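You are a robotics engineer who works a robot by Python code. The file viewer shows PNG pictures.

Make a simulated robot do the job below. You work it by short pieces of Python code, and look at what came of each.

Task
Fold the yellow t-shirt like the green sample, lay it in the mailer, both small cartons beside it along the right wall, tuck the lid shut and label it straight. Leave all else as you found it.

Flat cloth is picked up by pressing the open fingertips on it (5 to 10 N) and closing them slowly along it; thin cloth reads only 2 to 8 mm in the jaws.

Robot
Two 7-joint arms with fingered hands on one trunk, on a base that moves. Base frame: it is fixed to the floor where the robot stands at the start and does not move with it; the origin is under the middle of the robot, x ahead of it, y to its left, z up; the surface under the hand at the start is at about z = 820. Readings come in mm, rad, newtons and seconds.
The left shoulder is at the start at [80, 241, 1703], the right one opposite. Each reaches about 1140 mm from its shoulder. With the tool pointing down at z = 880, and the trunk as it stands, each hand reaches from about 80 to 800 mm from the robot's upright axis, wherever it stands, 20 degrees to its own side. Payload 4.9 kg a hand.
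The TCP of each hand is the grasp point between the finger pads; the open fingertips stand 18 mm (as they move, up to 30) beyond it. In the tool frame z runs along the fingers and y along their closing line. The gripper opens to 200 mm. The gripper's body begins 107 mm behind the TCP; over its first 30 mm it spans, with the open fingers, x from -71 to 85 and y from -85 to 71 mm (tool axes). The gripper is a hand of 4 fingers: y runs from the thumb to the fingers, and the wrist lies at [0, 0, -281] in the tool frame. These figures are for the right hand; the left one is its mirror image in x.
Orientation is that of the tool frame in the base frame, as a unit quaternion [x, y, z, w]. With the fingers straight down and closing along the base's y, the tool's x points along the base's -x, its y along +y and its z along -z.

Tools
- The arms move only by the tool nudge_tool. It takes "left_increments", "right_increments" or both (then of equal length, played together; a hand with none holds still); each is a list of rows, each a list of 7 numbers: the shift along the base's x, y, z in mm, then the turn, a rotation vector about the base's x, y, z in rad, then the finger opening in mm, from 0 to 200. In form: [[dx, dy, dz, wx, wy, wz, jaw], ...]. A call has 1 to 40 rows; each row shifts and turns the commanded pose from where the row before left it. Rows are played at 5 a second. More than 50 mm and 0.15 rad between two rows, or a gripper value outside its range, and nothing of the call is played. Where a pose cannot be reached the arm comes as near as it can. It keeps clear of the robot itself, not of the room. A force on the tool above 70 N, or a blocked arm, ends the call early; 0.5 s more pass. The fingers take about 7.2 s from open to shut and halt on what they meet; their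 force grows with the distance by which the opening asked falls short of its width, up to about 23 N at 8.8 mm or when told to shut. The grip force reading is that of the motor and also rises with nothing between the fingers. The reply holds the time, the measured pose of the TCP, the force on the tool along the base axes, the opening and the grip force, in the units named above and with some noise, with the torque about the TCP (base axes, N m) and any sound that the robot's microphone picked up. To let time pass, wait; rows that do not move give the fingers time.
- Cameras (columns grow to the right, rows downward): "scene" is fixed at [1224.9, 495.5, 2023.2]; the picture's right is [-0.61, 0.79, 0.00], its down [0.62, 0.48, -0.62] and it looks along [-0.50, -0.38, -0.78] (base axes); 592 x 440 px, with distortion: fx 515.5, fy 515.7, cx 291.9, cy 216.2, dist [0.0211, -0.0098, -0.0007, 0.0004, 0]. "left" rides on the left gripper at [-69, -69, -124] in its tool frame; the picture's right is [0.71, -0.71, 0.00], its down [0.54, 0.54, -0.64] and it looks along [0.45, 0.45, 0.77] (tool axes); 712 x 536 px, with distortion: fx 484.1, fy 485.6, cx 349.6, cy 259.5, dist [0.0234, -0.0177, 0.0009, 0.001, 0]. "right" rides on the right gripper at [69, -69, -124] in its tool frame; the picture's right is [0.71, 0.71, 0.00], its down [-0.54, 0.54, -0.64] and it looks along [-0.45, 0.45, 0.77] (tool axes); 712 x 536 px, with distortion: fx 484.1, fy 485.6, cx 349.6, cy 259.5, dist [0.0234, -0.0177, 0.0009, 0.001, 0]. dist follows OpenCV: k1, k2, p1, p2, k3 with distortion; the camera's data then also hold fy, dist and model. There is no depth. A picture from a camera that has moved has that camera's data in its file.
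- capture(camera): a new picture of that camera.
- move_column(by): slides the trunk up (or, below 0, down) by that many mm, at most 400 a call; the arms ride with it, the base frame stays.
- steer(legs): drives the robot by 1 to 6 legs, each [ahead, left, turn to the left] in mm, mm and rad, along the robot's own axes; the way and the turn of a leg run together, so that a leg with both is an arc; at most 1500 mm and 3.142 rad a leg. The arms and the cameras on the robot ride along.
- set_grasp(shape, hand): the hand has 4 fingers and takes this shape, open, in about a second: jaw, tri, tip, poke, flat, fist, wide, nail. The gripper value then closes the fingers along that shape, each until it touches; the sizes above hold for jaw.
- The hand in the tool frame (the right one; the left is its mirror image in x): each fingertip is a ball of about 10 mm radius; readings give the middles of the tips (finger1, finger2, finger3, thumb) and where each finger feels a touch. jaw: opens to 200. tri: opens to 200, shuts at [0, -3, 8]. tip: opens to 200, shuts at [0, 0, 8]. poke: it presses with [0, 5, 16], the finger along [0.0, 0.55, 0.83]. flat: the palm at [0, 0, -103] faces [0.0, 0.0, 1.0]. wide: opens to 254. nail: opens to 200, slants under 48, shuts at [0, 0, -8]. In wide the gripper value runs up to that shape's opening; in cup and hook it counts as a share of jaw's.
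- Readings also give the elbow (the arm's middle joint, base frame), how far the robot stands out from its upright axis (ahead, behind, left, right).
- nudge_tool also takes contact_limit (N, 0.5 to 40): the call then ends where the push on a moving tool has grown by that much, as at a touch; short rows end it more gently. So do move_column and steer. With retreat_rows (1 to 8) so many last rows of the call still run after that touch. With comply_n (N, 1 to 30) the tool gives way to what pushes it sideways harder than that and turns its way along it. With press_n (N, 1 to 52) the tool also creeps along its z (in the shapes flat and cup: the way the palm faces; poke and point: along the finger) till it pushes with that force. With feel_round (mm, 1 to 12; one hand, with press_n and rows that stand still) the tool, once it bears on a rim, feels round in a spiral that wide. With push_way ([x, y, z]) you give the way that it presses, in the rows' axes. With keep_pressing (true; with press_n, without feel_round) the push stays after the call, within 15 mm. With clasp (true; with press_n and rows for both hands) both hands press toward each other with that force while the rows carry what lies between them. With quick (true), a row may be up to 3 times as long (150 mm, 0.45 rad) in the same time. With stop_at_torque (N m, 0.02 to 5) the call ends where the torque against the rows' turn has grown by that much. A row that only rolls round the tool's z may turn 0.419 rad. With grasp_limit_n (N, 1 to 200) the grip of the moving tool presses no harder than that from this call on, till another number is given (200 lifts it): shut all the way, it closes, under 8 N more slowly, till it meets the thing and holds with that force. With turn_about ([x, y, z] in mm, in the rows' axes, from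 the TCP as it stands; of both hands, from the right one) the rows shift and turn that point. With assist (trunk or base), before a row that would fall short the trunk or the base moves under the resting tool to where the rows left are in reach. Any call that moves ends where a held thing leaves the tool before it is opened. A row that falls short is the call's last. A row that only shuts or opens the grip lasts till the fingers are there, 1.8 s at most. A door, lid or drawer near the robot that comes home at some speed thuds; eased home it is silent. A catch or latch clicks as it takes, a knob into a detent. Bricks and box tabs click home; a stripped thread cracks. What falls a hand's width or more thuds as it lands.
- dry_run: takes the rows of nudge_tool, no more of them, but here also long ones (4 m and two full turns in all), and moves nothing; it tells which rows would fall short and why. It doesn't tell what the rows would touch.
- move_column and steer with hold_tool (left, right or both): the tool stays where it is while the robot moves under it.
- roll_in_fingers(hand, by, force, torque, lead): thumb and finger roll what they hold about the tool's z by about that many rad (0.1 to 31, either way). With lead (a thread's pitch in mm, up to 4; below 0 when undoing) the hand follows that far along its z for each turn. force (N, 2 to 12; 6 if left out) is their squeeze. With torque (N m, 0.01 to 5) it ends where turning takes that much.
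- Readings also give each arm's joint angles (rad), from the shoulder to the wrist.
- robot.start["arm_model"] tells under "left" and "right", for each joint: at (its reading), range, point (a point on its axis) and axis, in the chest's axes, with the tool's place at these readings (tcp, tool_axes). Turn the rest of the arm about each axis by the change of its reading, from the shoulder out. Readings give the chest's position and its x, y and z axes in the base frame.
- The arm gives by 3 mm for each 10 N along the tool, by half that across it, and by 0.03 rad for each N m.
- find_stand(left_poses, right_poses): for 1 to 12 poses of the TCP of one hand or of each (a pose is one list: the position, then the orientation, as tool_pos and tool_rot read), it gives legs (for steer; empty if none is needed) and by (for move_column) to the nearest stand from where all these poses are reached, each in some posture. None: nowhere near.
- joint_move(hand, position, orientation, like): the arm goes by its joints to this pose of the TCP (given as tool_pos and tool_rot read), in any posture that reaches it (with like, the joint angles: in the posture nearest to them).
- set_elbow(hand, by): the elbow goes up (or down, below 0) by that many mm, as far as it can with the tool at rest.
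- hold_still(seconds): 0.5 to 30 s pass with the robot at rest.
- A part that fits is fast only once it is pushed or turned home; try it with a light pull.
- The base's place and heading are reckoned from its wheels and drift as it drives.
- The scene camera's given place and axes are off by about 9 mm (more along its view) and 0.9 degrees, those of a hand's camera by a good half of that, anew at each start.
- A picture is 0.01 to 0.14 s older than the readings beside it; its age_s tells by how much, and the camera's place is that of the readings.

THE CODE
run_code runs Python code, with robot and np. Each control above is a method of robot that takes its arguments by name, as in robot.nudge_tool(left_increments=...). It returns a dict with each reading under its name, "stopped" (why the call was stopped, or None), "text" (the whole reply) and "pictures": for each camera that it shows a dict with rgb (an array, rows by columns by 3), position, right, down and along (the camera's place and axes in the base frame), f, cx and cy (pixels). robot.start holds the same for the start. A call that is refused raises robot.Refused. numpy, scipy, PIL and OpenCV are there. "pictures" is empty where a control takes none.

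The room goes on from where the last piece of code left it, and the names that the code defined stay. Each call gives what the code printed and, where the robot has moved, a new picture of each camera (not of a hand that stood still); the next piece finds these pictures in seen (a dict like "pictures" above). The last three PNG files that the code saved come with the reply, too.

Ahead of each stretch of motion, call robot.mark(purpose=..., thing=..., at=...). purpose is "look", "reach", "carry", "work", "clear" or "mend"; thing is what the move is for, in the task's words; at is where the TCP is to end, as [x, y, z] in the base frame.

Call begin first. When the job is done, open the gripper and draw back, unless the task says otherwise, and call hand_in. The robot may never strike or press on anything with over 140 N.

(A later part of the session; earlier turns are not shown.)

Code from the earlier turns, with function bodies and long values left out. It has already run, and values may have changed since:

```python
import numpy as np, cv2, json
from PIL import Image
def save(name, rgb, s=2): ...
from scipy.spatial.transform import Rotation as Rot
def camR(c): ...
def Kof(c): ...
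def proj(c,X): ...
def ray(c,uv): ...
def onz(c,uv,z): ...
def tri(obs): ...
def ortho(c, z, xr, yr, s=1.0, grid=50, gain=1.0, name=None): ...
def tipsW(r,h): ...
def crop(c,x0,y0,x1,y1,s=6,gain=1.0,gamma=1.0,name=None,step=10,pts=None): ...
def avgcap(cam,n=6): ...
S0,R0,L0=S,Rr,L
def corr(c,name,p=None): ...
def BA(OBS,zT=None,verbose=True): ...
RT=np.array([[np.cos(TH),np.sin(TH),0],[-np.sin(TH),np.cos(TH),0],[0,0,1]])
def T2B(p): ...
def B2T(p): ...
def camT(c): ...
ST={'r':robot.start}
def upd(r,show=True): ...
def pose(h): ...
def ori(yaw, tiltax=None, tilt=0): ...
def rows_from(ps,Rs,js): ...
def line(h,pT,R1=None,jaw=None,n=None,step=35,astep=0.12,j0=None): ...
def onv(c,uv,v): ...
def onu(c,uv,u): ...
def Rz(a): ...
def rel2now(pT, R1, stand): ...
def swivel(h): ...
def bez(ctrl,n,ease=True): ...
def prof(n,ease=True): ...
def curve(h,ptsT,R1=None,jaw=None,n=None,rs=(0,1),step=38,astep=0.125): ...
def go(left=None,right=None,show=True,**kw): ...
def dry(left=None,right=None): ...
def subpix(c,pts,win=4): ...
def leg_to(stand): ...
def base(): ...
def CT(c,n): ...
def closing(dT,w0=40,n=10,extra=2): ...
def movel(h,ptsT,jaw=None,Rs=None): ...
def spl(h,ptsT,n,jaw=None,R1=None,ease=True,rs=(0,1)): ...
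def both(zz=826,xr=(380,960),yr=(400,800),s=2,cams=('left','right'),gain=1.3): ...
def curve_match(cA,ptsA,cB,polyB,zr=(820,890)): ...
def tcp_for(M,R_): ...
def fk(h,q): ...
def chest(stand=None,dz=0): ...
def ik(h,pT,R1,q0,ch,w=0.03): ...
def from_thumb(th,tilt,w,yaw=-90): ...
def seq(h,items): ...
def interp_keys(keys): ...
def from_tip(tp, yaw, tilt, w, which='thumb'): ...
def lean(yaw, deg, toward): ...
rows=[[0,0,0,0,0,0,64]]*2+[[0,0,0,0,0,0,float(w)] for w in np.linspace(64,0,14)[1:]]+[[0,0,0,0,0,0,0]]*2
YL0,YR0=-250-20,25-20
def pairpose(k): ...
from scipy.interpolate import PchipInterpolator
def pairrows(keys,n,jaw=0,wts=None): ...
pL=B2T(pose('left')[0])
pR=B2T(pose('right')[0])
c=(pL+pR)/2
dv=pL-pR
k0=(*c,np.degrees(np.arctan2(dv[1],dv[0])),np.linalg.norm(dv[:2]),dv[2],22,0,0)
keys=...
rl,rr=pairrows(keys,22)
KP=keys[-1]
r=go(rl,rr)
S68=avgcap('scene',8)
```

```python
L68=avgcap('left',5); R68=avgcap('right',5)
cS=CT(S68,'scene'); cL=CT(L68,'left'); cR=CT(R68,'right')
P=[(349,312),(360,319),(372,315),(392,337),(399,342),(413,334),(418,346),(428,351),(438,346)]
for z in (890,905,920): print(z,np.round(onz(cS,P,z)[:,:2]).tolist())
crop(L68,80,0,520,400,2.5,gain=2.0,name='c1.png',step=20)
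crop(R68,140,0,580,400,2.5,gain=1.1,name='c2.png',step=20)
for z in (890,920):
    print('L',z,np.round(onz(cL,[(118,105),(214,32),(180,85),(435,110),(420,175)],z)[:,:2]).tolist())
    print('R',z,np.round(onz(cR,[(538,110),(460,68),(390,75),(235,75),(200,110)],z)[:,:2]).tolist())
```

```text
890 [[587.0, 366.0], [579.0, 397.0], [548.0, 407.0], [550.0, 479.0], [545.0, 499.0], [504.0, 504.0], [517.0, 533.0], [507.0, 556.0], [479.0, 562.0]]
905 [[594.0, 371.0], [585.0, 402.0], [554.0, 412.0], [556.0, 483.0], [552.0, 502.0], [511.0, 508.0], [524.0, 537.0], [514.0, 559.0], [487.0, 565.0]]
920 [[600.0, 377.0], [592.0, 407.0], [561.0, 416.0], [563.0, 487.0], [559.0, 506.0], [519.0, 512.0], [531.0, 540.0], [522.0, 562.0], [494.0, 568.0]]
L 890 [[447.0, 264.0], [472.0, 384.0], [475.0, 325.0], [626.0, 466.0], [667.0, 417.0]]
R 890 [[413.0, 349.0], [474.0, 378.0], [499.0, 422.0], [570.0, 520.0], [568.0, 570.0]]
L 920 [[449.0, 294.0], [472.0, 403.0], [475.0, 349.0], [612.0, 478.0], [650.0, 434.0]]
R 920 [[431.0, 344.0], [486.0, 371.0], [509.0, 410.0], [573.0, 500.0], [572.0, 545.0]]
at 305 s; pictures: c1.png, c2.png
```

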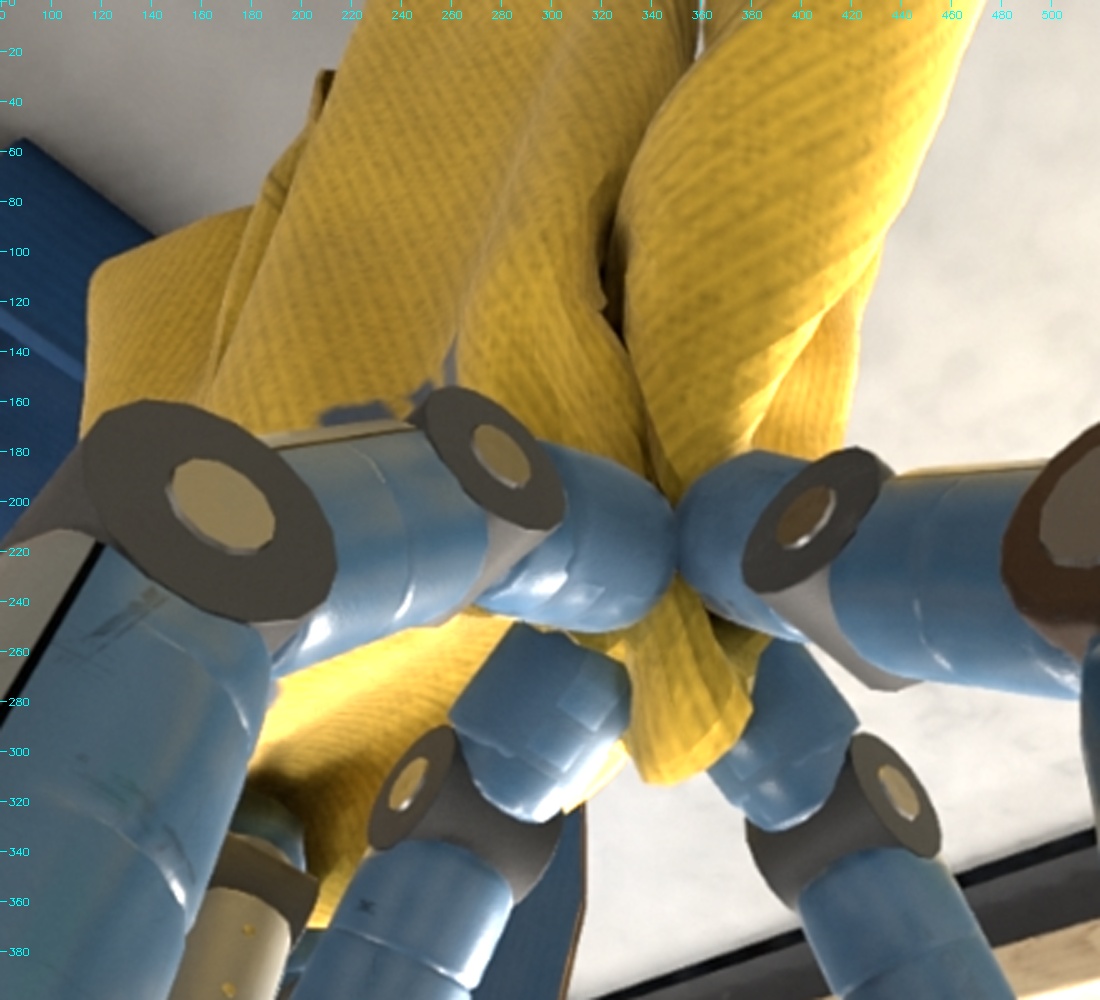

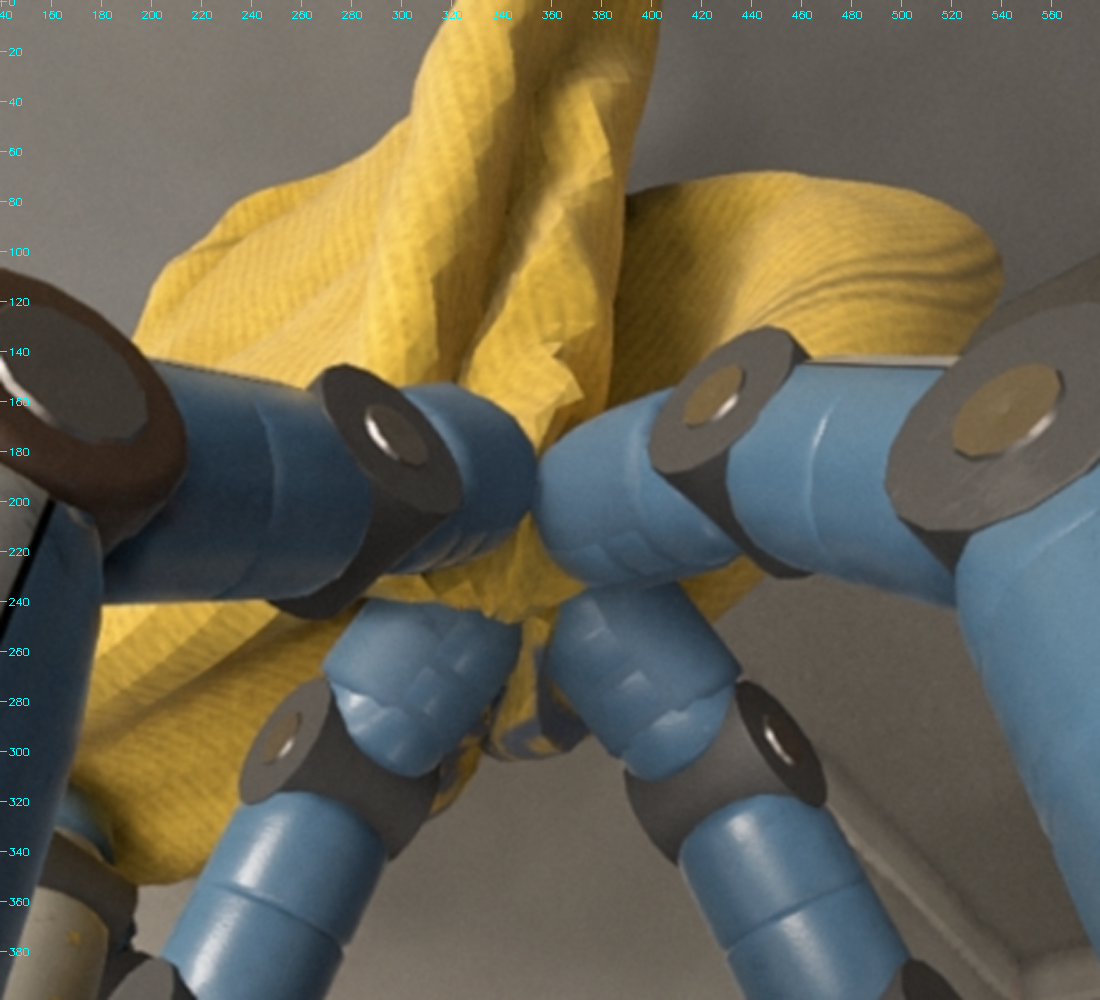

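```python
r=ST['r']
qL=np.array(r['left_joint angles']); qR=np.array(r['right_joint angles'])
keysA=[KP,(430,380,1130,90,134,0,12,12,0),(355,230,1120,90,134,0,10,14,0),(350,75,1065,90,134,0,8,16,0)]
keysB=[keysA[-1],(450,75,1030,90,134,0,8,16,5),(530,75,985,90,134,0,6,18,14),(595,75,925,90,134,0,4,20,25),(632,75,868,90,134,0,4,20,32)]
for dz in (0,120,220):
    ch=chest(None,dz); ql=qL.copy(); qr=qR.copy(); print('dz',dz)
    for k in keysA+keysB[1:]:
        (pl,Rl),(pr,Rr)=pairpose(k)
        ql,el,El,_=ik('left',pl,Rl,ql,ch); qr,er,Er,_=ik('right',pr,Rr,qr,ch)
        print(k[:3],el,np.round(ql,1),np.round(El),'|',er,np.round(qr,1),np.round(Er))
```

```text
dz 0
(540, 440, 1125) 0.0 [ 1.5  1.4 -1.7  2.1  1.6 -1.5 -1. ] [ 170.  753. 1409.] | 0.0 [-0.1  1.4 -1.5  1.6  1.3 -1.4 -1.6] [ 529. -100. 1382.]
(430, 380, 1130) 0.0 [ 1.7  1.4 -1.7  2.4  1.5 -1.4 -0.8] [ 101.  758. 1406.] | 0.0 [ 0.   1.3 -1.6  2.   1.3 -1.5 -1.3] [ 531. -146. 1369.]
(355, 230, 1120) 59.5 [ 1.3  1.4 -1.8  2.5  1.5 -1.4 -0.4] [ 251.  729. 1391.] | 0.0 [ 0.4  1.3 -1.7  2.4  1.2 -1.5 -1.2] [ 508. -288. 1347.]
(350, 75, 1065) 28.6 [ 0.8  1.2 -1.9  2.5  1.2 -1.6  0.2] [ 422.  576. 1302.] | 32.4 [ 0.9  1.3 -2.   2.5  1.2 -1.3 -1.6] [ 403. -471. 1353.]
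(450, 75, 1030) 0.0 [ 0.8  1.2 -1.9  2.4  1.  -1.5  0. ] [ 411.  596. 1311.] | 0.0 [ 0.9  1.3 -2.   2.4  1.  -1.2 -1.6] [ 394. -479. 1353.]
(530, 75, 985) 0.0 [ 0.8  1.2 -2.   2.3  0.8 -1.4  0. ] [ 420.  581. 1305.] | 0.0 [ 0.9  1.3 -2.   2.3  0.8 -1.1 -1.7] [ 387. -477. 1330.]
(595, 75, 925) 0.0 [ 0.8  1.2 -2.1  2.1  0.5 -1.3  0. ] [ 420.  561. 1277.] | 0.0 [ 0.9  1.2 -2.1  2.1  0.5 -0.9 -1.8] [ 366. -468. 1281.]
(632, 75, 868) 0.0 [ 0.7  1.1 -2.1  1.9  0.3 -1.2  0.1] [ 411.  545. 1245.] | 0.0 [ 0.9  1.1 -2.2  1.9  0.3 -0.8 -1.8] [ 348. -450. 1234.]
dz 120
(540, 440, 1125) 0.0 [ 1.5  1.3 -1.8  2.   1.4 -1.3 -1.1] [ 169.  739. 1466.] | 0.0 [-0.1  1.2 -1.6  1.5  1.2 -1.3 -1.6] [ 511.  -97. 1442.]
(430, 380, 1130) 0.0 [ 1.7  1.3 -2.   2.3  1.3 -1.3 -0.9] [  95.  744. 1461.] | 0.0 [ 0.   1.2 -1.7  1.9  1.1 -1.4 -1.4] [ 510. -152. 1423.]
(355, 230, 1120) 20.3 [ 1.5  1.1 -2.1  2.5  1.  -1.5 -0.5] [ 165.  705. 1382.] | 0.0 [ 0.4  1.2 -1.9  2.3  0.9 -1.3 -1.2] [ 484. -299. 1413.]
(350, 75, 1065) 0.0 [ 1.1  0.8 -2.2  2.4  0.7 -1.7 -0.2] [ 260.  579. 1267.] | 0.0 [ 0.8  1.3 -2.3  2.4  0.8 -1.1 -1.4] [ 405. -462. 1457.]
(450, 75, 1030) 0.0 [ 1.1  0.8 -2.   2.2  0.7 -1.6 -0.3] [ 285.  570. 1273.] | 0.0 [ 0.8  1.3 -2.3  2.2  0.8 -0.9 -1.5] [ 420. -449. 1465.]
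(530, 75, 985) 0.0 [ 1.   0.8 -2.   2.1  0.5 -1.4 -0.3] [ 302.  554. 1271.] | 0.0 [ 0.8  1.3 -2.3  2.1  0.6 -0.8 -1.6] [ 412. -443. 1435.]
(595, 75, 925) 0.0 [ 0.9  0.8 -2.1  1.9  0.3 -1.2 -0.3] [ 304.  531. 1256.] | 0.0 [ 0.8  1.1 -2.3  1.8  0.3 -0.7 -1.6] [ 383. -432. 1373.]
(632, 75, 868) 0.0 [ 0.9  0.7 -2.1  1.7  0.1 -1.1 -0.3] [ 297.  507. 1238.] | 0.0 [ 0.8  1.  -2.3  1.6  0.1 -0.6 -1.6] [ 356. -408. 1318.]
dz 220
(540, 440, 1125) 0.0 [ 1.5  1.2 -2.   1.8  1.3 -1.2 -1.1] [ 174.  721. 1516.] | 0.0 [-0.1  1.1 -1.7  1.4  1.2 -1.2 -1.7] [ 489.  -86. 1496.]
(430, 380, 1130) 0.0 [ 1.7  1.2 -2.1  2.2  1.1 -1.2 -1. ] [  95.  726. 1512.] | 0.0 [ 0.   1.1 -1.8  1.8  1.  -1.2 -1.4] [ 486. -150. 1474.]
(355, 230, 1120) 0.0 [ 1.6  1.  -2.3  2.4  0.8 -1.4 -0.6] [ 112.  680. 1432.] | 0.0 [ 0.4  1.1 -2.1  2.2  0.8 -1.2 -1.3] [ 462. -298. 1472.]
(350, 75, 1065) 0.0 [ 1.4  0.7 -2.4  2.2  0.5 -1.6 -0.4] [ 176.  557. 1322.] | 0.0 [ 0.8  1.2 -2.4  2.2  0.6 -0.9 -1.4] [ 405. -439. 1516.]
(450, 75, 1030) 0.0 [ 1.3  0.6 -2.2  2.   0.5 -1.5 -0.5] [ 203.  531. 1313.] | 0.0 [ 0.7  1.2 -2.4  2.   0.7 -0.8 -1.5] [ 426. -418. 1523.]
(530, 75, 985) 0.0 [ 1.2  0.6 -2.1  1.8  0.3 -1.3 -0.6] [ 222.  506. 1305.] | 0.0 [ 0.7  1.2 -2.4  1.8  0.5 -0.7 -1.5] [ 414. -409. 1490.]
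(595, 75, 925) 0.0 [ 1.1  0.5 -2.1  1.6  0.1 -1.1 -0.5] [ 227.  473. 1292.] | 0.0 [ 0.7  1.  -2.3  1.6  0.2 -0.6 -1.5] [ 375. -392. 1425.]
(632, 75, 868) 0.0 [ 1.   0.4 -2.   1.4 -0.1 -0.9 -0.5] [ 228.  438. 1280.] | 0.0 [ 0.7  0.8 -2.3  1.3 -0.  -0.5 -1.6] [ 338. -357. 1368.]
at 305 s; pictures: none, as the robot has not moved
```

```python
robot.mark(purpose='carry',thing='folded yellow t-shirt (trunk rises)',at=pose('right')[0].tolist())
r=upd(robot.move_column(by=200,hold_tool='both'),True)
pL=B2T(pose('left')[0]); pR=B2T(pose('right')[0]); print(pL,pR, r['chest position'])
keysA=[KP,(450,350,1135,90,134,0,12,12,0),(375,200,1130,90,134,0,10,14,0),(345,85,1105,90,134,0,8,16,0),(345,75,1055,90,134,0,8,16,0)]
rl,rr=pairrows(keysA,24)
t=dry(rl,rr)
```

```text
t 308.6 stopped None
left T [ 541.6  507.9 1125. ] F [-2.2 -0.6  0.4] w 27.6 gf 23.1 elb [ 167.6  721.4 1508. ]
right T [ 538.   372.5 1119.9] F [-0.7  0.9 -2.3] w 28.3 gf 23.0 elb [ 493.8  -93.1 1483. ]
[ 541.6  507.9 1125. ] [ 538.   372.5 1119.9] [40.1, 66.0, 1670.5]
every row is in reach
left fingertips at the last pose, as now bent (base frame): [[356.0, 59.0, 1054.0], [363.0, 40.0, 1055.0], [381.0, 50.0, 1054.0], [372.0, 68.0, 1050.0]]
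right fingertips at the last pose, as now bent (base frame): [[335.0, -87.0, 1051.0], [324.0, -72.0, 1054.0], [341.0, -61.0, 1057.0], [353.0, -77.0, 1053.0]]
at 309 s; pictures: scene
```

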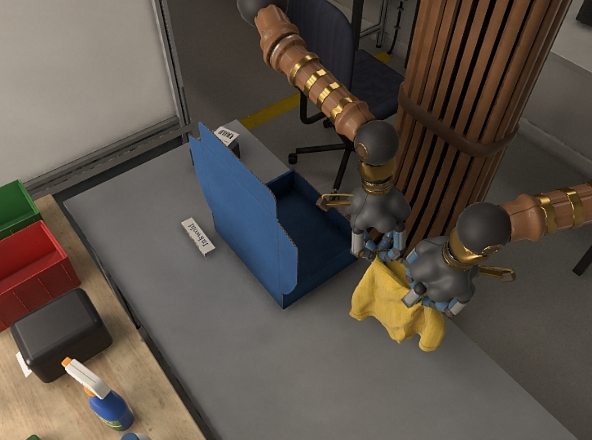

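```python
keysA=[KP,(450,350,1145,90,134,0,12,12,0),(372,200,1142,90,134,0,10,14,0),(343,88,1110,90,134,0,8,16,0),(343,75,1055,90,134,0,8,16,0)]
rl,rr=pairrows(keysA,24); KP=keysA[-1]
robot.mark(purpose='carry',thing='folded yellow t-shirt',at=T2B((343,8,1055)).tolist())
r=go(rl,rr)
S69=avgcap('scene',8)
crop(S69,260,130,420,290,6,gain=1.5,name='c1.png')
```

```text
t 314.6 stopped None
["left joints allow a turn about the tool's z of: [3.665, -3.665]", "right joints allow a turn about the tool's z of: [5.236, -1.92]"]
left T [ 342.6  141.3 1056. ] F [-1.3 -0.4  0.2] w 27.6 gf 23.2 elb [ 224.3  579.9 1338. ]
right T [ 342.8    7.4 1056.7] F [-1.3  1.  -2.2] w 28.3 gf 22.8 elb [ 381.6 -455.7 1474. ]
at 315 s; pictures: scene, right, left, c1.png
```

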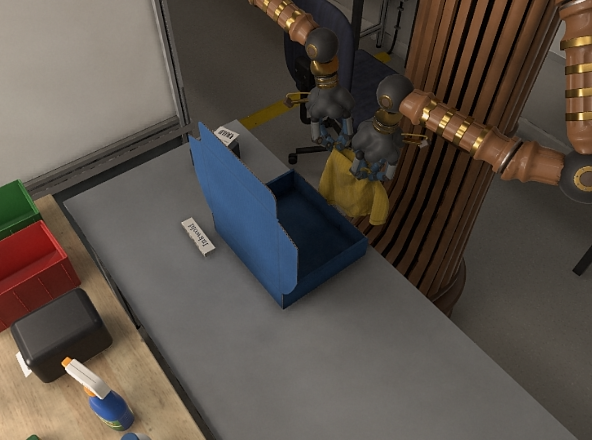

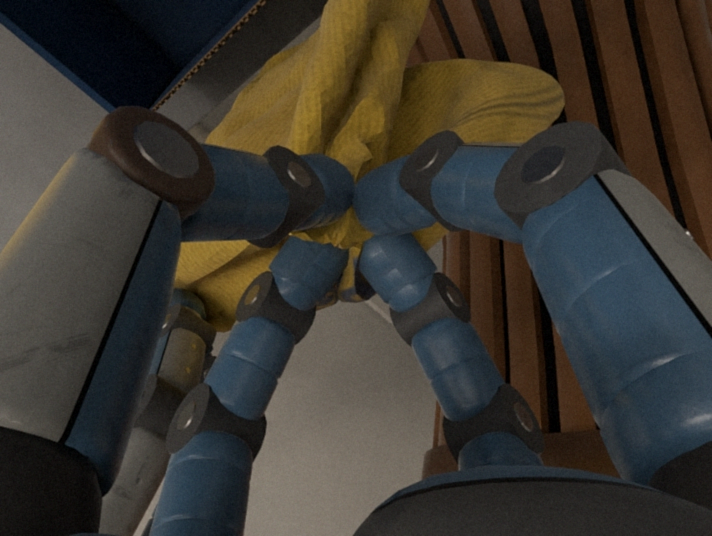

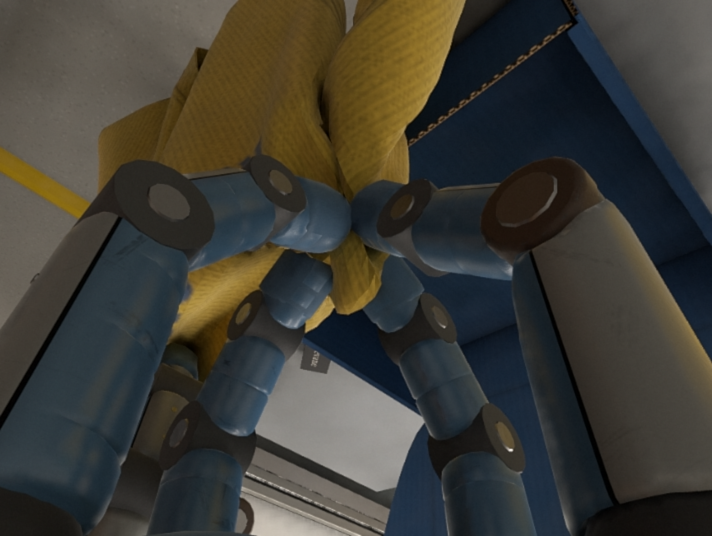

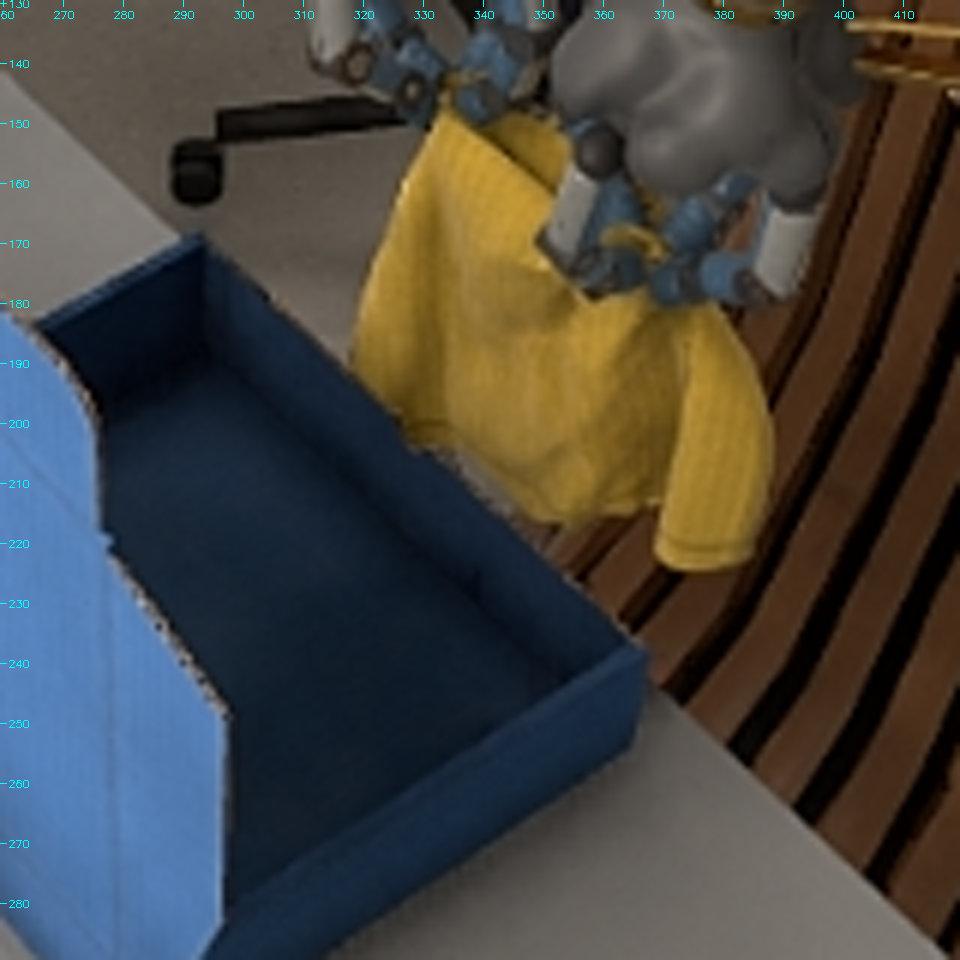

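```python
keysB=[KP,(410,75,1040,90,134,0,8,16,2),(470,75,1012,90,134,0,7,17,7),(525,75,975,90,134,0,6,18,14)]
rl,rr=pairrows(keysB,16); t=dry(rl,rr)
robot.mark(purpose='carry',thing='folded yellow t-shirt into the mailer',at=T2B((632,8,868)).tolist())
r=go(rl,rr); KP=keysB[-1]
S70=avgcap('scene',8)
crop(S70,240,130,400,290,6,gain=1.5,name='c1.png')
```

```text
every row is in reach
left fingertips at the last pose, as now bent (base frame): [[533.0, 17.0, 970.0], [539.0, -2.0, 973.0], [556.0, 8.0, 976.0], [549.0, 26.0, 969.0]]
right fingertips at the last pose, as now bent (base frame): [[512.0, -129.0, 969.0], [500.0, -115.0, 969.0], [516.0, -103.0, 976.0], [528.0, -119.0, 975.0]]
t 318.6 stopped None
["left joints allow a turn about the tool's z of: [3.491, -4.014]", "right joints allow a turn about the tool's z of: [5.76, -1.92]"]
left T [525.1 142.4 975. ] F [-2.8 -1.3  0.5] w 27.6 gf 22.6 elb [ 264.7  533.2 1321. ]
right T [525.2   8.7 974.7] F [-0.5  0.5 -1.4] w 28.3 gf 23.0 elb [ 390.9 -426.6 1451. ]
at 319 s; pictures: scene, right, left, c1.png
```

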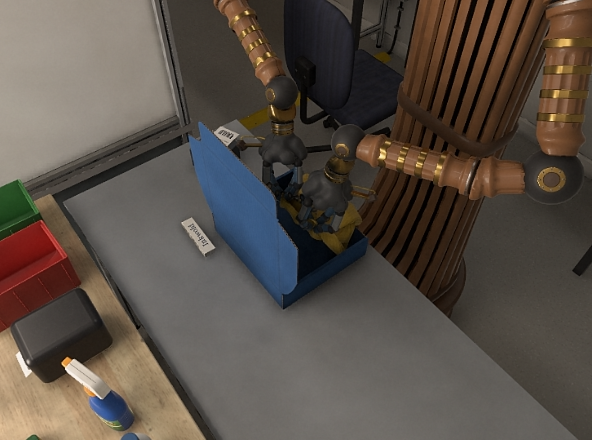

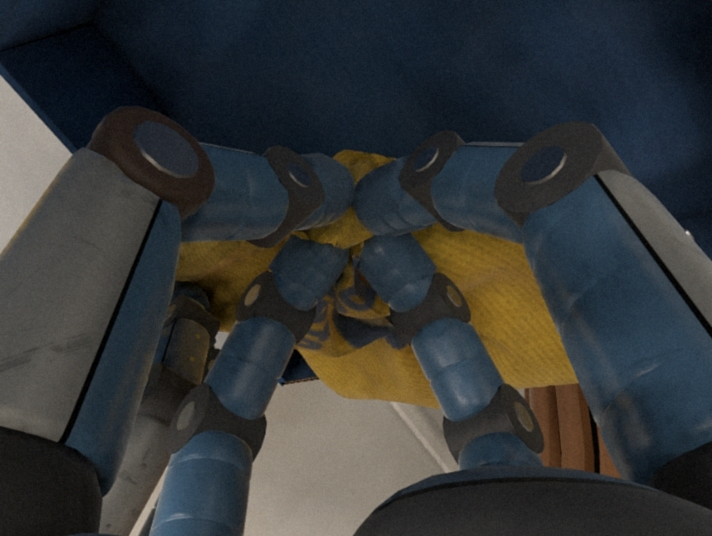

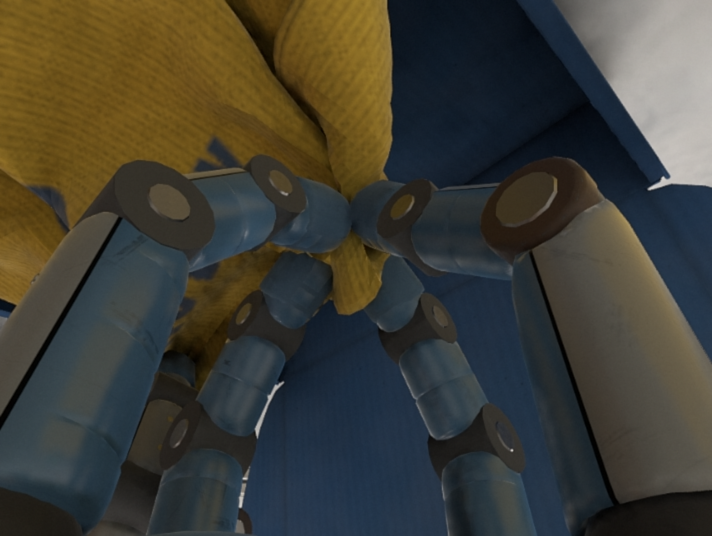

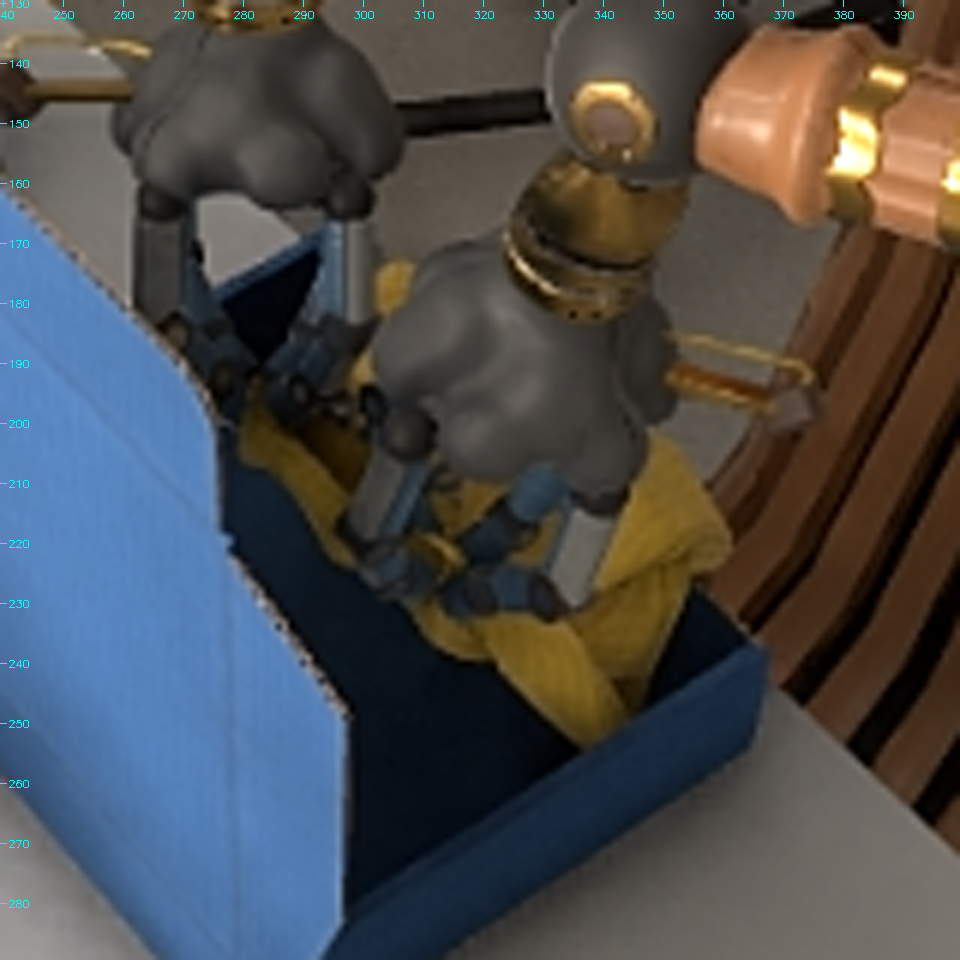

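```python
keysC=[KP,(580,75,950,90,134,0,5,19,22),(620,75,908,90,134,0,4,20,30),(634,75,872,90,134,0,4,20,33)]
rl,rr=pairrows(keysC,14); t=dry(rl,rr)
r=go(rl,rr); KP=keysC[-1]
S71=avgcap('scene',8)
crop(S71,240,130,400,290,6,gain=1.5,name='c1.png')
```

```text
every row is in reach
left fingertips at the last pose, as now bent (base frame): [[641.0, -10.0, 863.0], [645.0, -29.0, 869.0], [661.0, -19.0, 877.0], [656.0, -1.0, 868.0]]
right fingertips at the last pose, as now bent (base frame): [[619.0, -155.0, 868.0], [608.0, -142.0, 863.0], [620.0, -130.0, 874.0], [633.0, -146.0, 878.0]]
t 322.3 stopped None
["left joints allow a turn about the tool's z of: [3.665, -4.014]", "right joints allow a turn about the tool's z of: [6.109, -2.269]"]
left T [634.1 141.9 872.1] F [-2.3 -1.1  1. ] w 27.3 gf 22.8 elb [ 260.9  469.4 1286. ]
right T [634.1   7.4 872.1] F [-0.4 -0.3 -0.3] w 28.3 gf 23.2 elb [ 326.  -376.7 1347. ]
at 322 s; pictures: scene, right, left, c1.png
```

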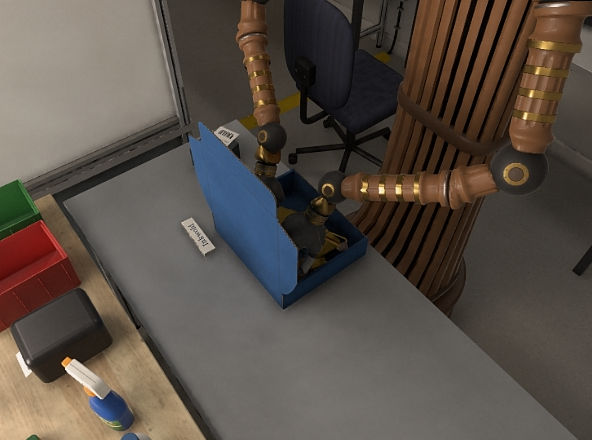

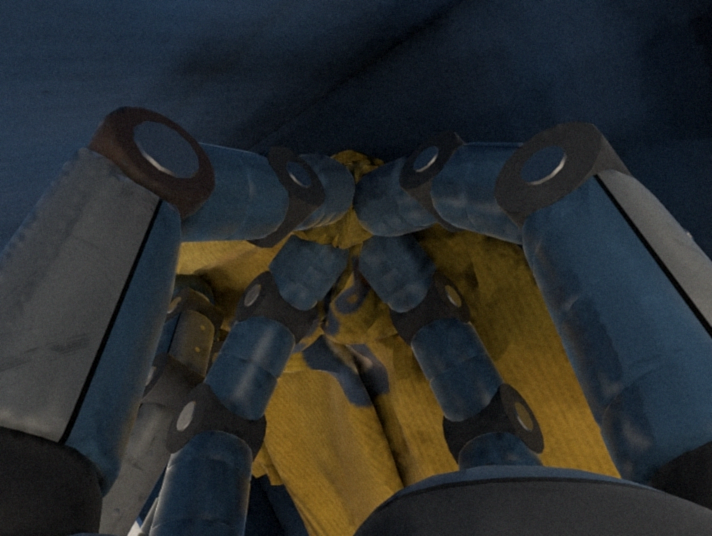

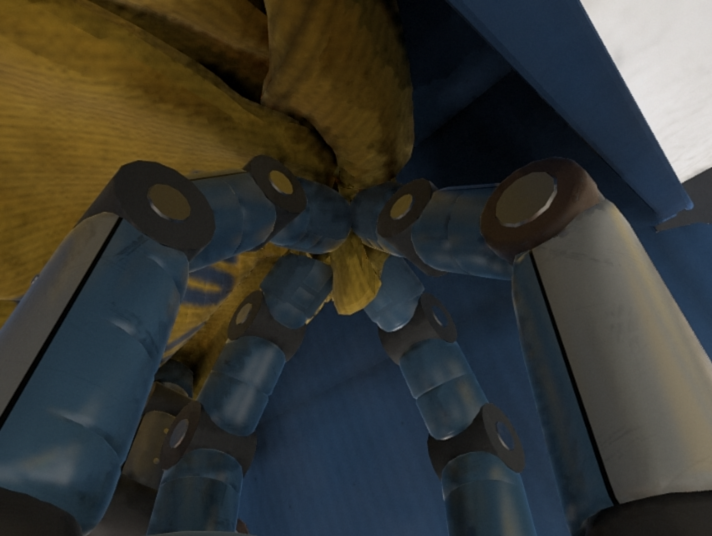

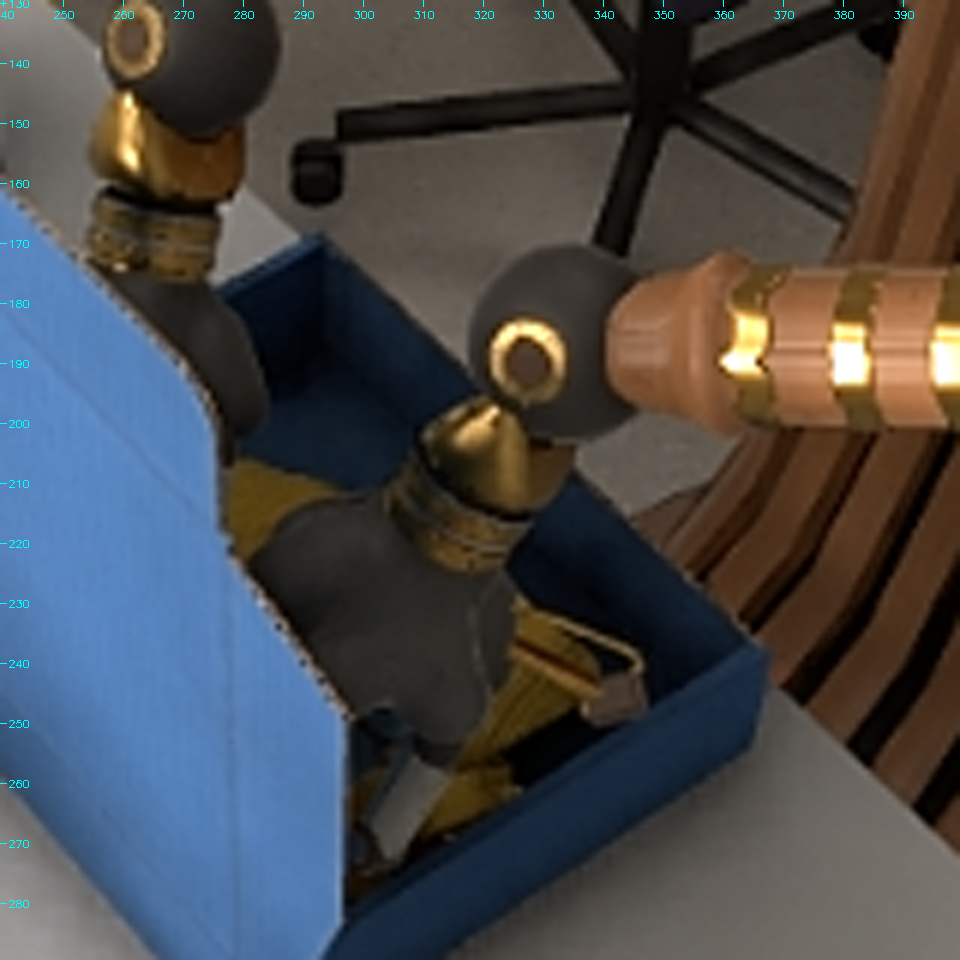

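```python
robot.mark(purpose='clear',thing='folded yellow t-shirt',at=T2B((540,-30,1010)).tolist())
ws=[5,10,15,20,25,30,35,40,45,50]
rl=[[0,0,1.2,0,0,0,w] for w in ws]; rr=[[*T2B((0,-0.8,1.0)).tolist(),0,0,0,w] for w in ws]
r=go(rl,rr,show=False)
rl=curve('left',[(622,142,930),(570,170,1010),(540,190,1040)],R1=ori(-180),jaw=50,n=10,rs=(0.3,1))
rr=curve('right',[(622,-12,930),(560,-50,1000),(500,-90,1030)],R1=ori(20),jaw=50,n=12,rs=(0.25,1))
rl+= [[0,0,0,0,0,0,50]]*(len(rr)-len(rl))
print(max(np.linalg.norm(x[3:6]) for x in rr))
dry(rl,rr)
```

```text
0.19526583253079438
every row is in reach
left fingertips at the last pose, as now bent (base frame): [[535.0, 63.0, 1032.0], [561.0, 22.0, 1032.0], [603.0, 47.0, 1033.0], [578.0, 89.0, 1032.0]]
right fingertips at the last pose, as now bent (base frame): [[429.0, -211.0, 1022.0], [459.0, -174.0, 1022.0], [497.0, -204.0, 1021.0], [467.0, -241.0, 1021.0]]
at 325 s; pictures: scene, right, left
```

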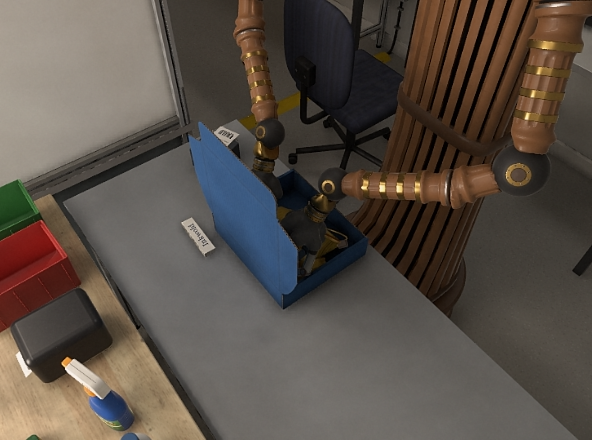

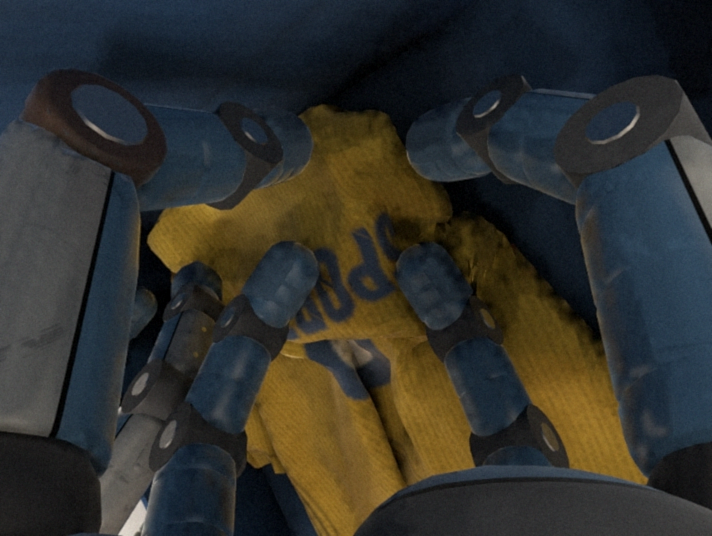

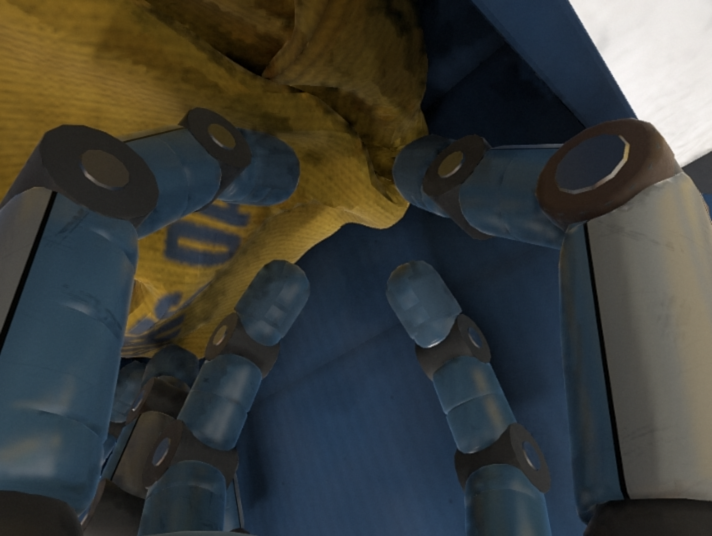

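```python
rl=curve('left',[(622,142,930),(565,150,1020),(530,170,1070)],R1=ori(-180),n=14,rs=(0.25,1))
rr=curve('right',[(622,-12,930),(560,-50,1010),(500,-100,1060)],R1=ori(20),n=16,rs=(0.2,1))
rl+= [[0,0,0,0,0,0,50]]*(len(rr)-len(rl))
for i in range(16):
    w=50 if i<3 else min(120,50+(i-2)*5.5)
    rl[i]=list(rl[i][:6])+[w]; rr[i]=list(rr[i][:6])+[w]
print(max(np.linalg.norm(x[3:6]) for x in rr))
r=go(rl,rr)
S72=avgcap('scene',10); L72=avgcap('left',8); R72=avgcap('right',8)
ims=[ortho(CT(c,n),835,(380,720),(-130,250),1.6,grid=20,gain=2.0) for c,n in ((L72,'left'),(R72,'right'))]
Image.fromarray(np.concatenate(ims,1)).save('o1.png')
crop(L72,60,0,660,480,1.8,gain=1.8,name='l.png',step=50)
crop(R72,60,0,660,480,1.8,gain=1.8,name='r.png',step=50)
```

```text
0.13256193372241432
t 328.4 stopped None
["left joints allow a turn about the tool's z of: [3.142, -4.189]", "right joints allow a turn about the tool's z of: [4.538, -2.793]"]
left T [ 529.4  170.4 1070.9] F [-1.1  0.8  0.1] w 119.3 gf 0.1 elb [ 309.   524.6 1340. ]
right T [ 500.  -100.2 1059.8] F [-1.6  0.7 -2.9] w 119.1 gf 0.0 elb [ 239.3 -426.  1331. ]
at 328 s; pictures: scene, right, left, o1.png, l.png, r.png
```

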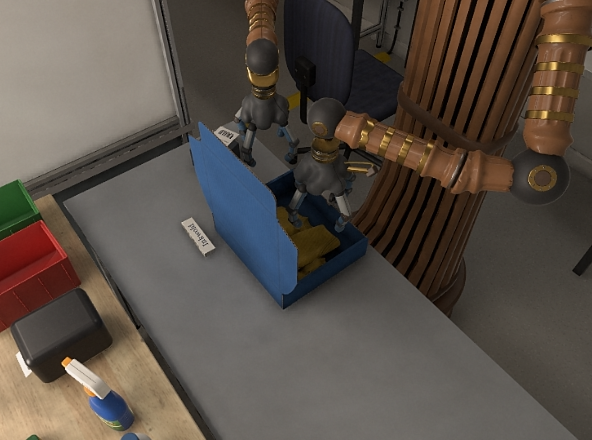

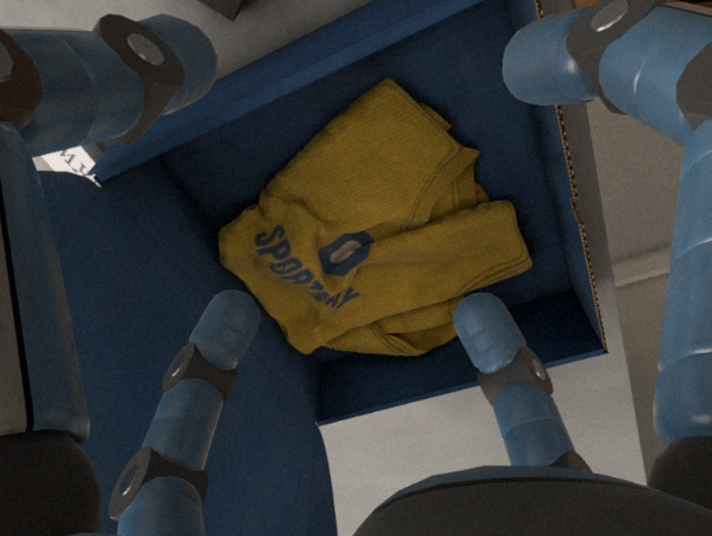

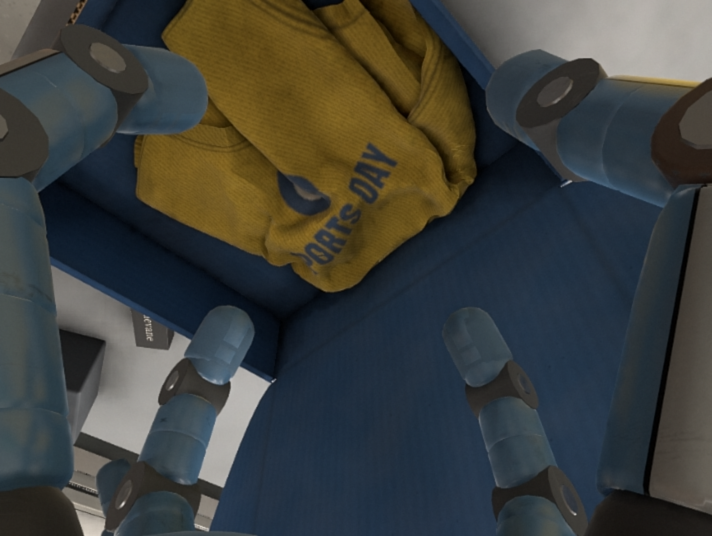

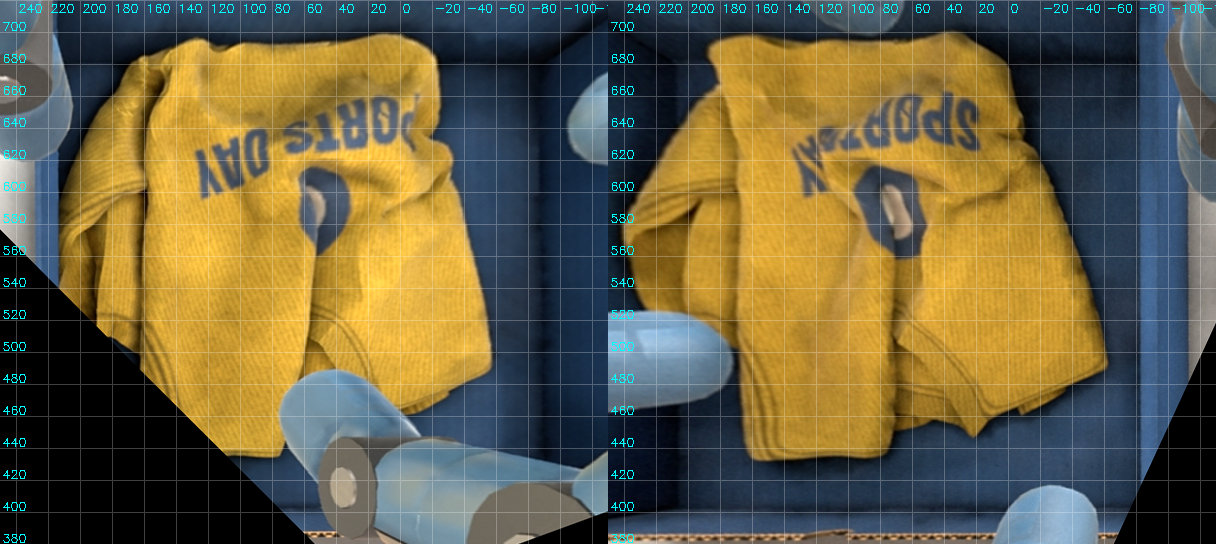

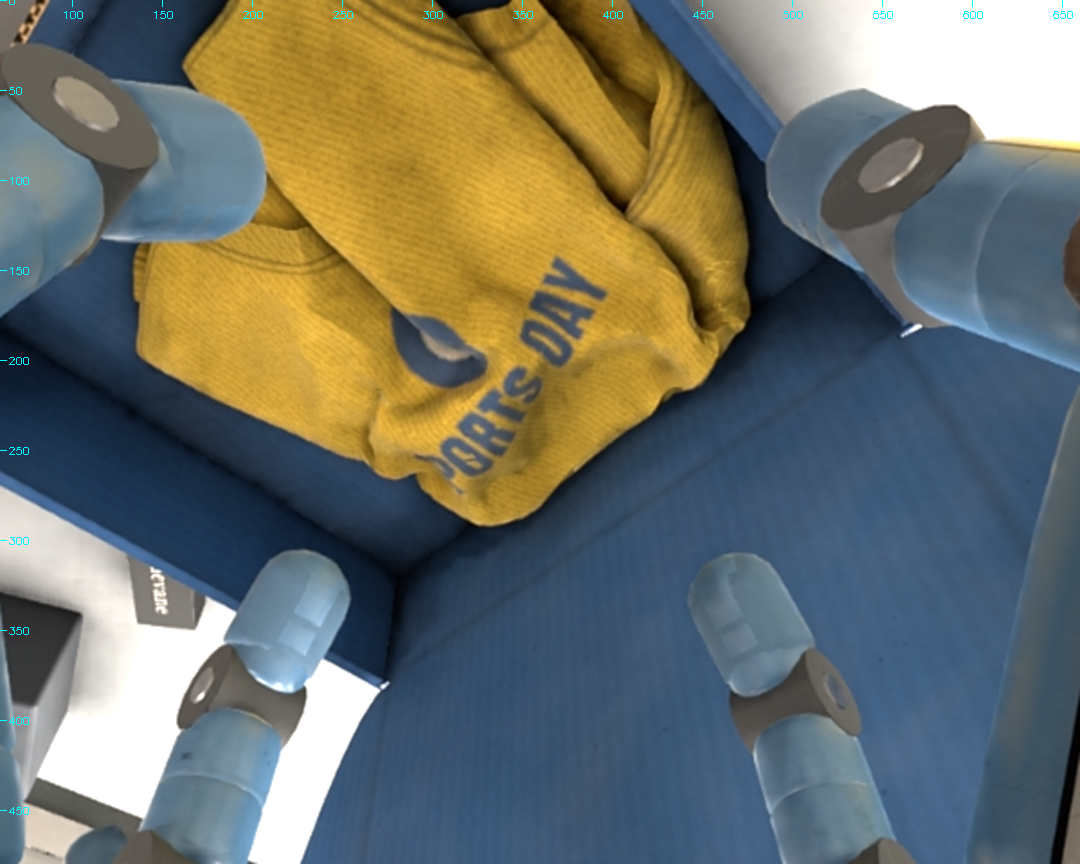

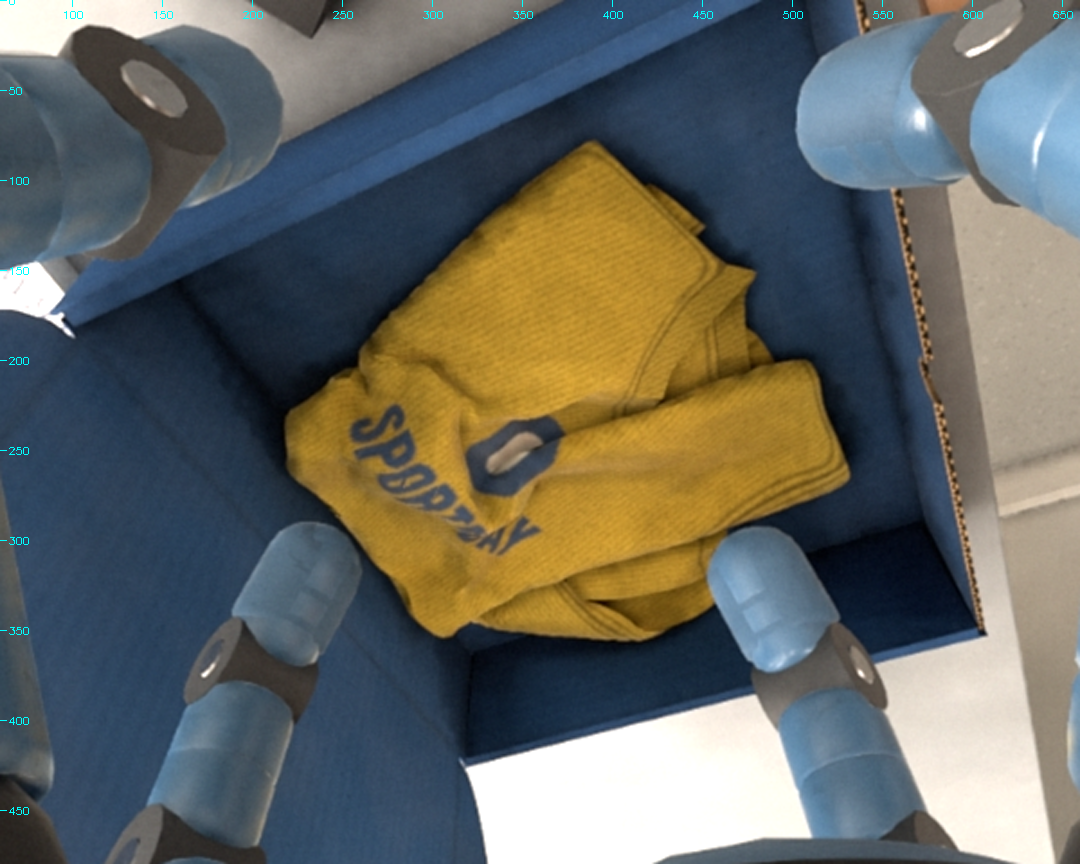

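```python
ims=[ortho(CT(c,n),824,(340,1000),(180,1080),0.9,grid=50,gain=1.3) for c,n in ((S0,'scene'),(L0,'left'))]
Image.fromarray(np.concatenate(ims,1)).save('o1.png')
crop(L72,120,0,500,310,3,gain=2.0,name='l.png',step=20)
crop(R72,200,60,560,380,3.2,gain=2.0,name='r.png',step=20)
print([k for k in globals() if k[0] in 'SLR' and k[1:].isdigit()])
```

```text
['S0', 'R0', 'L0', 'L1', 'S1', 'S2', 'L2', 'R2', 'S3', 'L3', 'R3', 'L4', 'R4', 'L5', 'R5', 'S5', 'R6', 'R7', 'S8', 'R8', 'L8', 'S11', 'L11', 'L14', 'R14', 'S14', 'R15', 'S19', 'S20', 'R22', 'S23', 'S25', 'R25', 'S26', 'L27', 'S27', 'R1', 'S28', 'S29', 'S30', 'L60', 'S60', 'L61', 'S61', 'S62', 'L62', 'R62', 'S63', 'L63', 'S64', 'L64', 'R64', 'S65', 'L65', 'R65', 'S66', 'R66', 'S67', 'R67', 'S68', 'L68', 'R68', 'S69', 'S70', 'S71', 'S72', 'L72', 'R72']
at 328 s; pictures: o1.png, l.png, r.png
```

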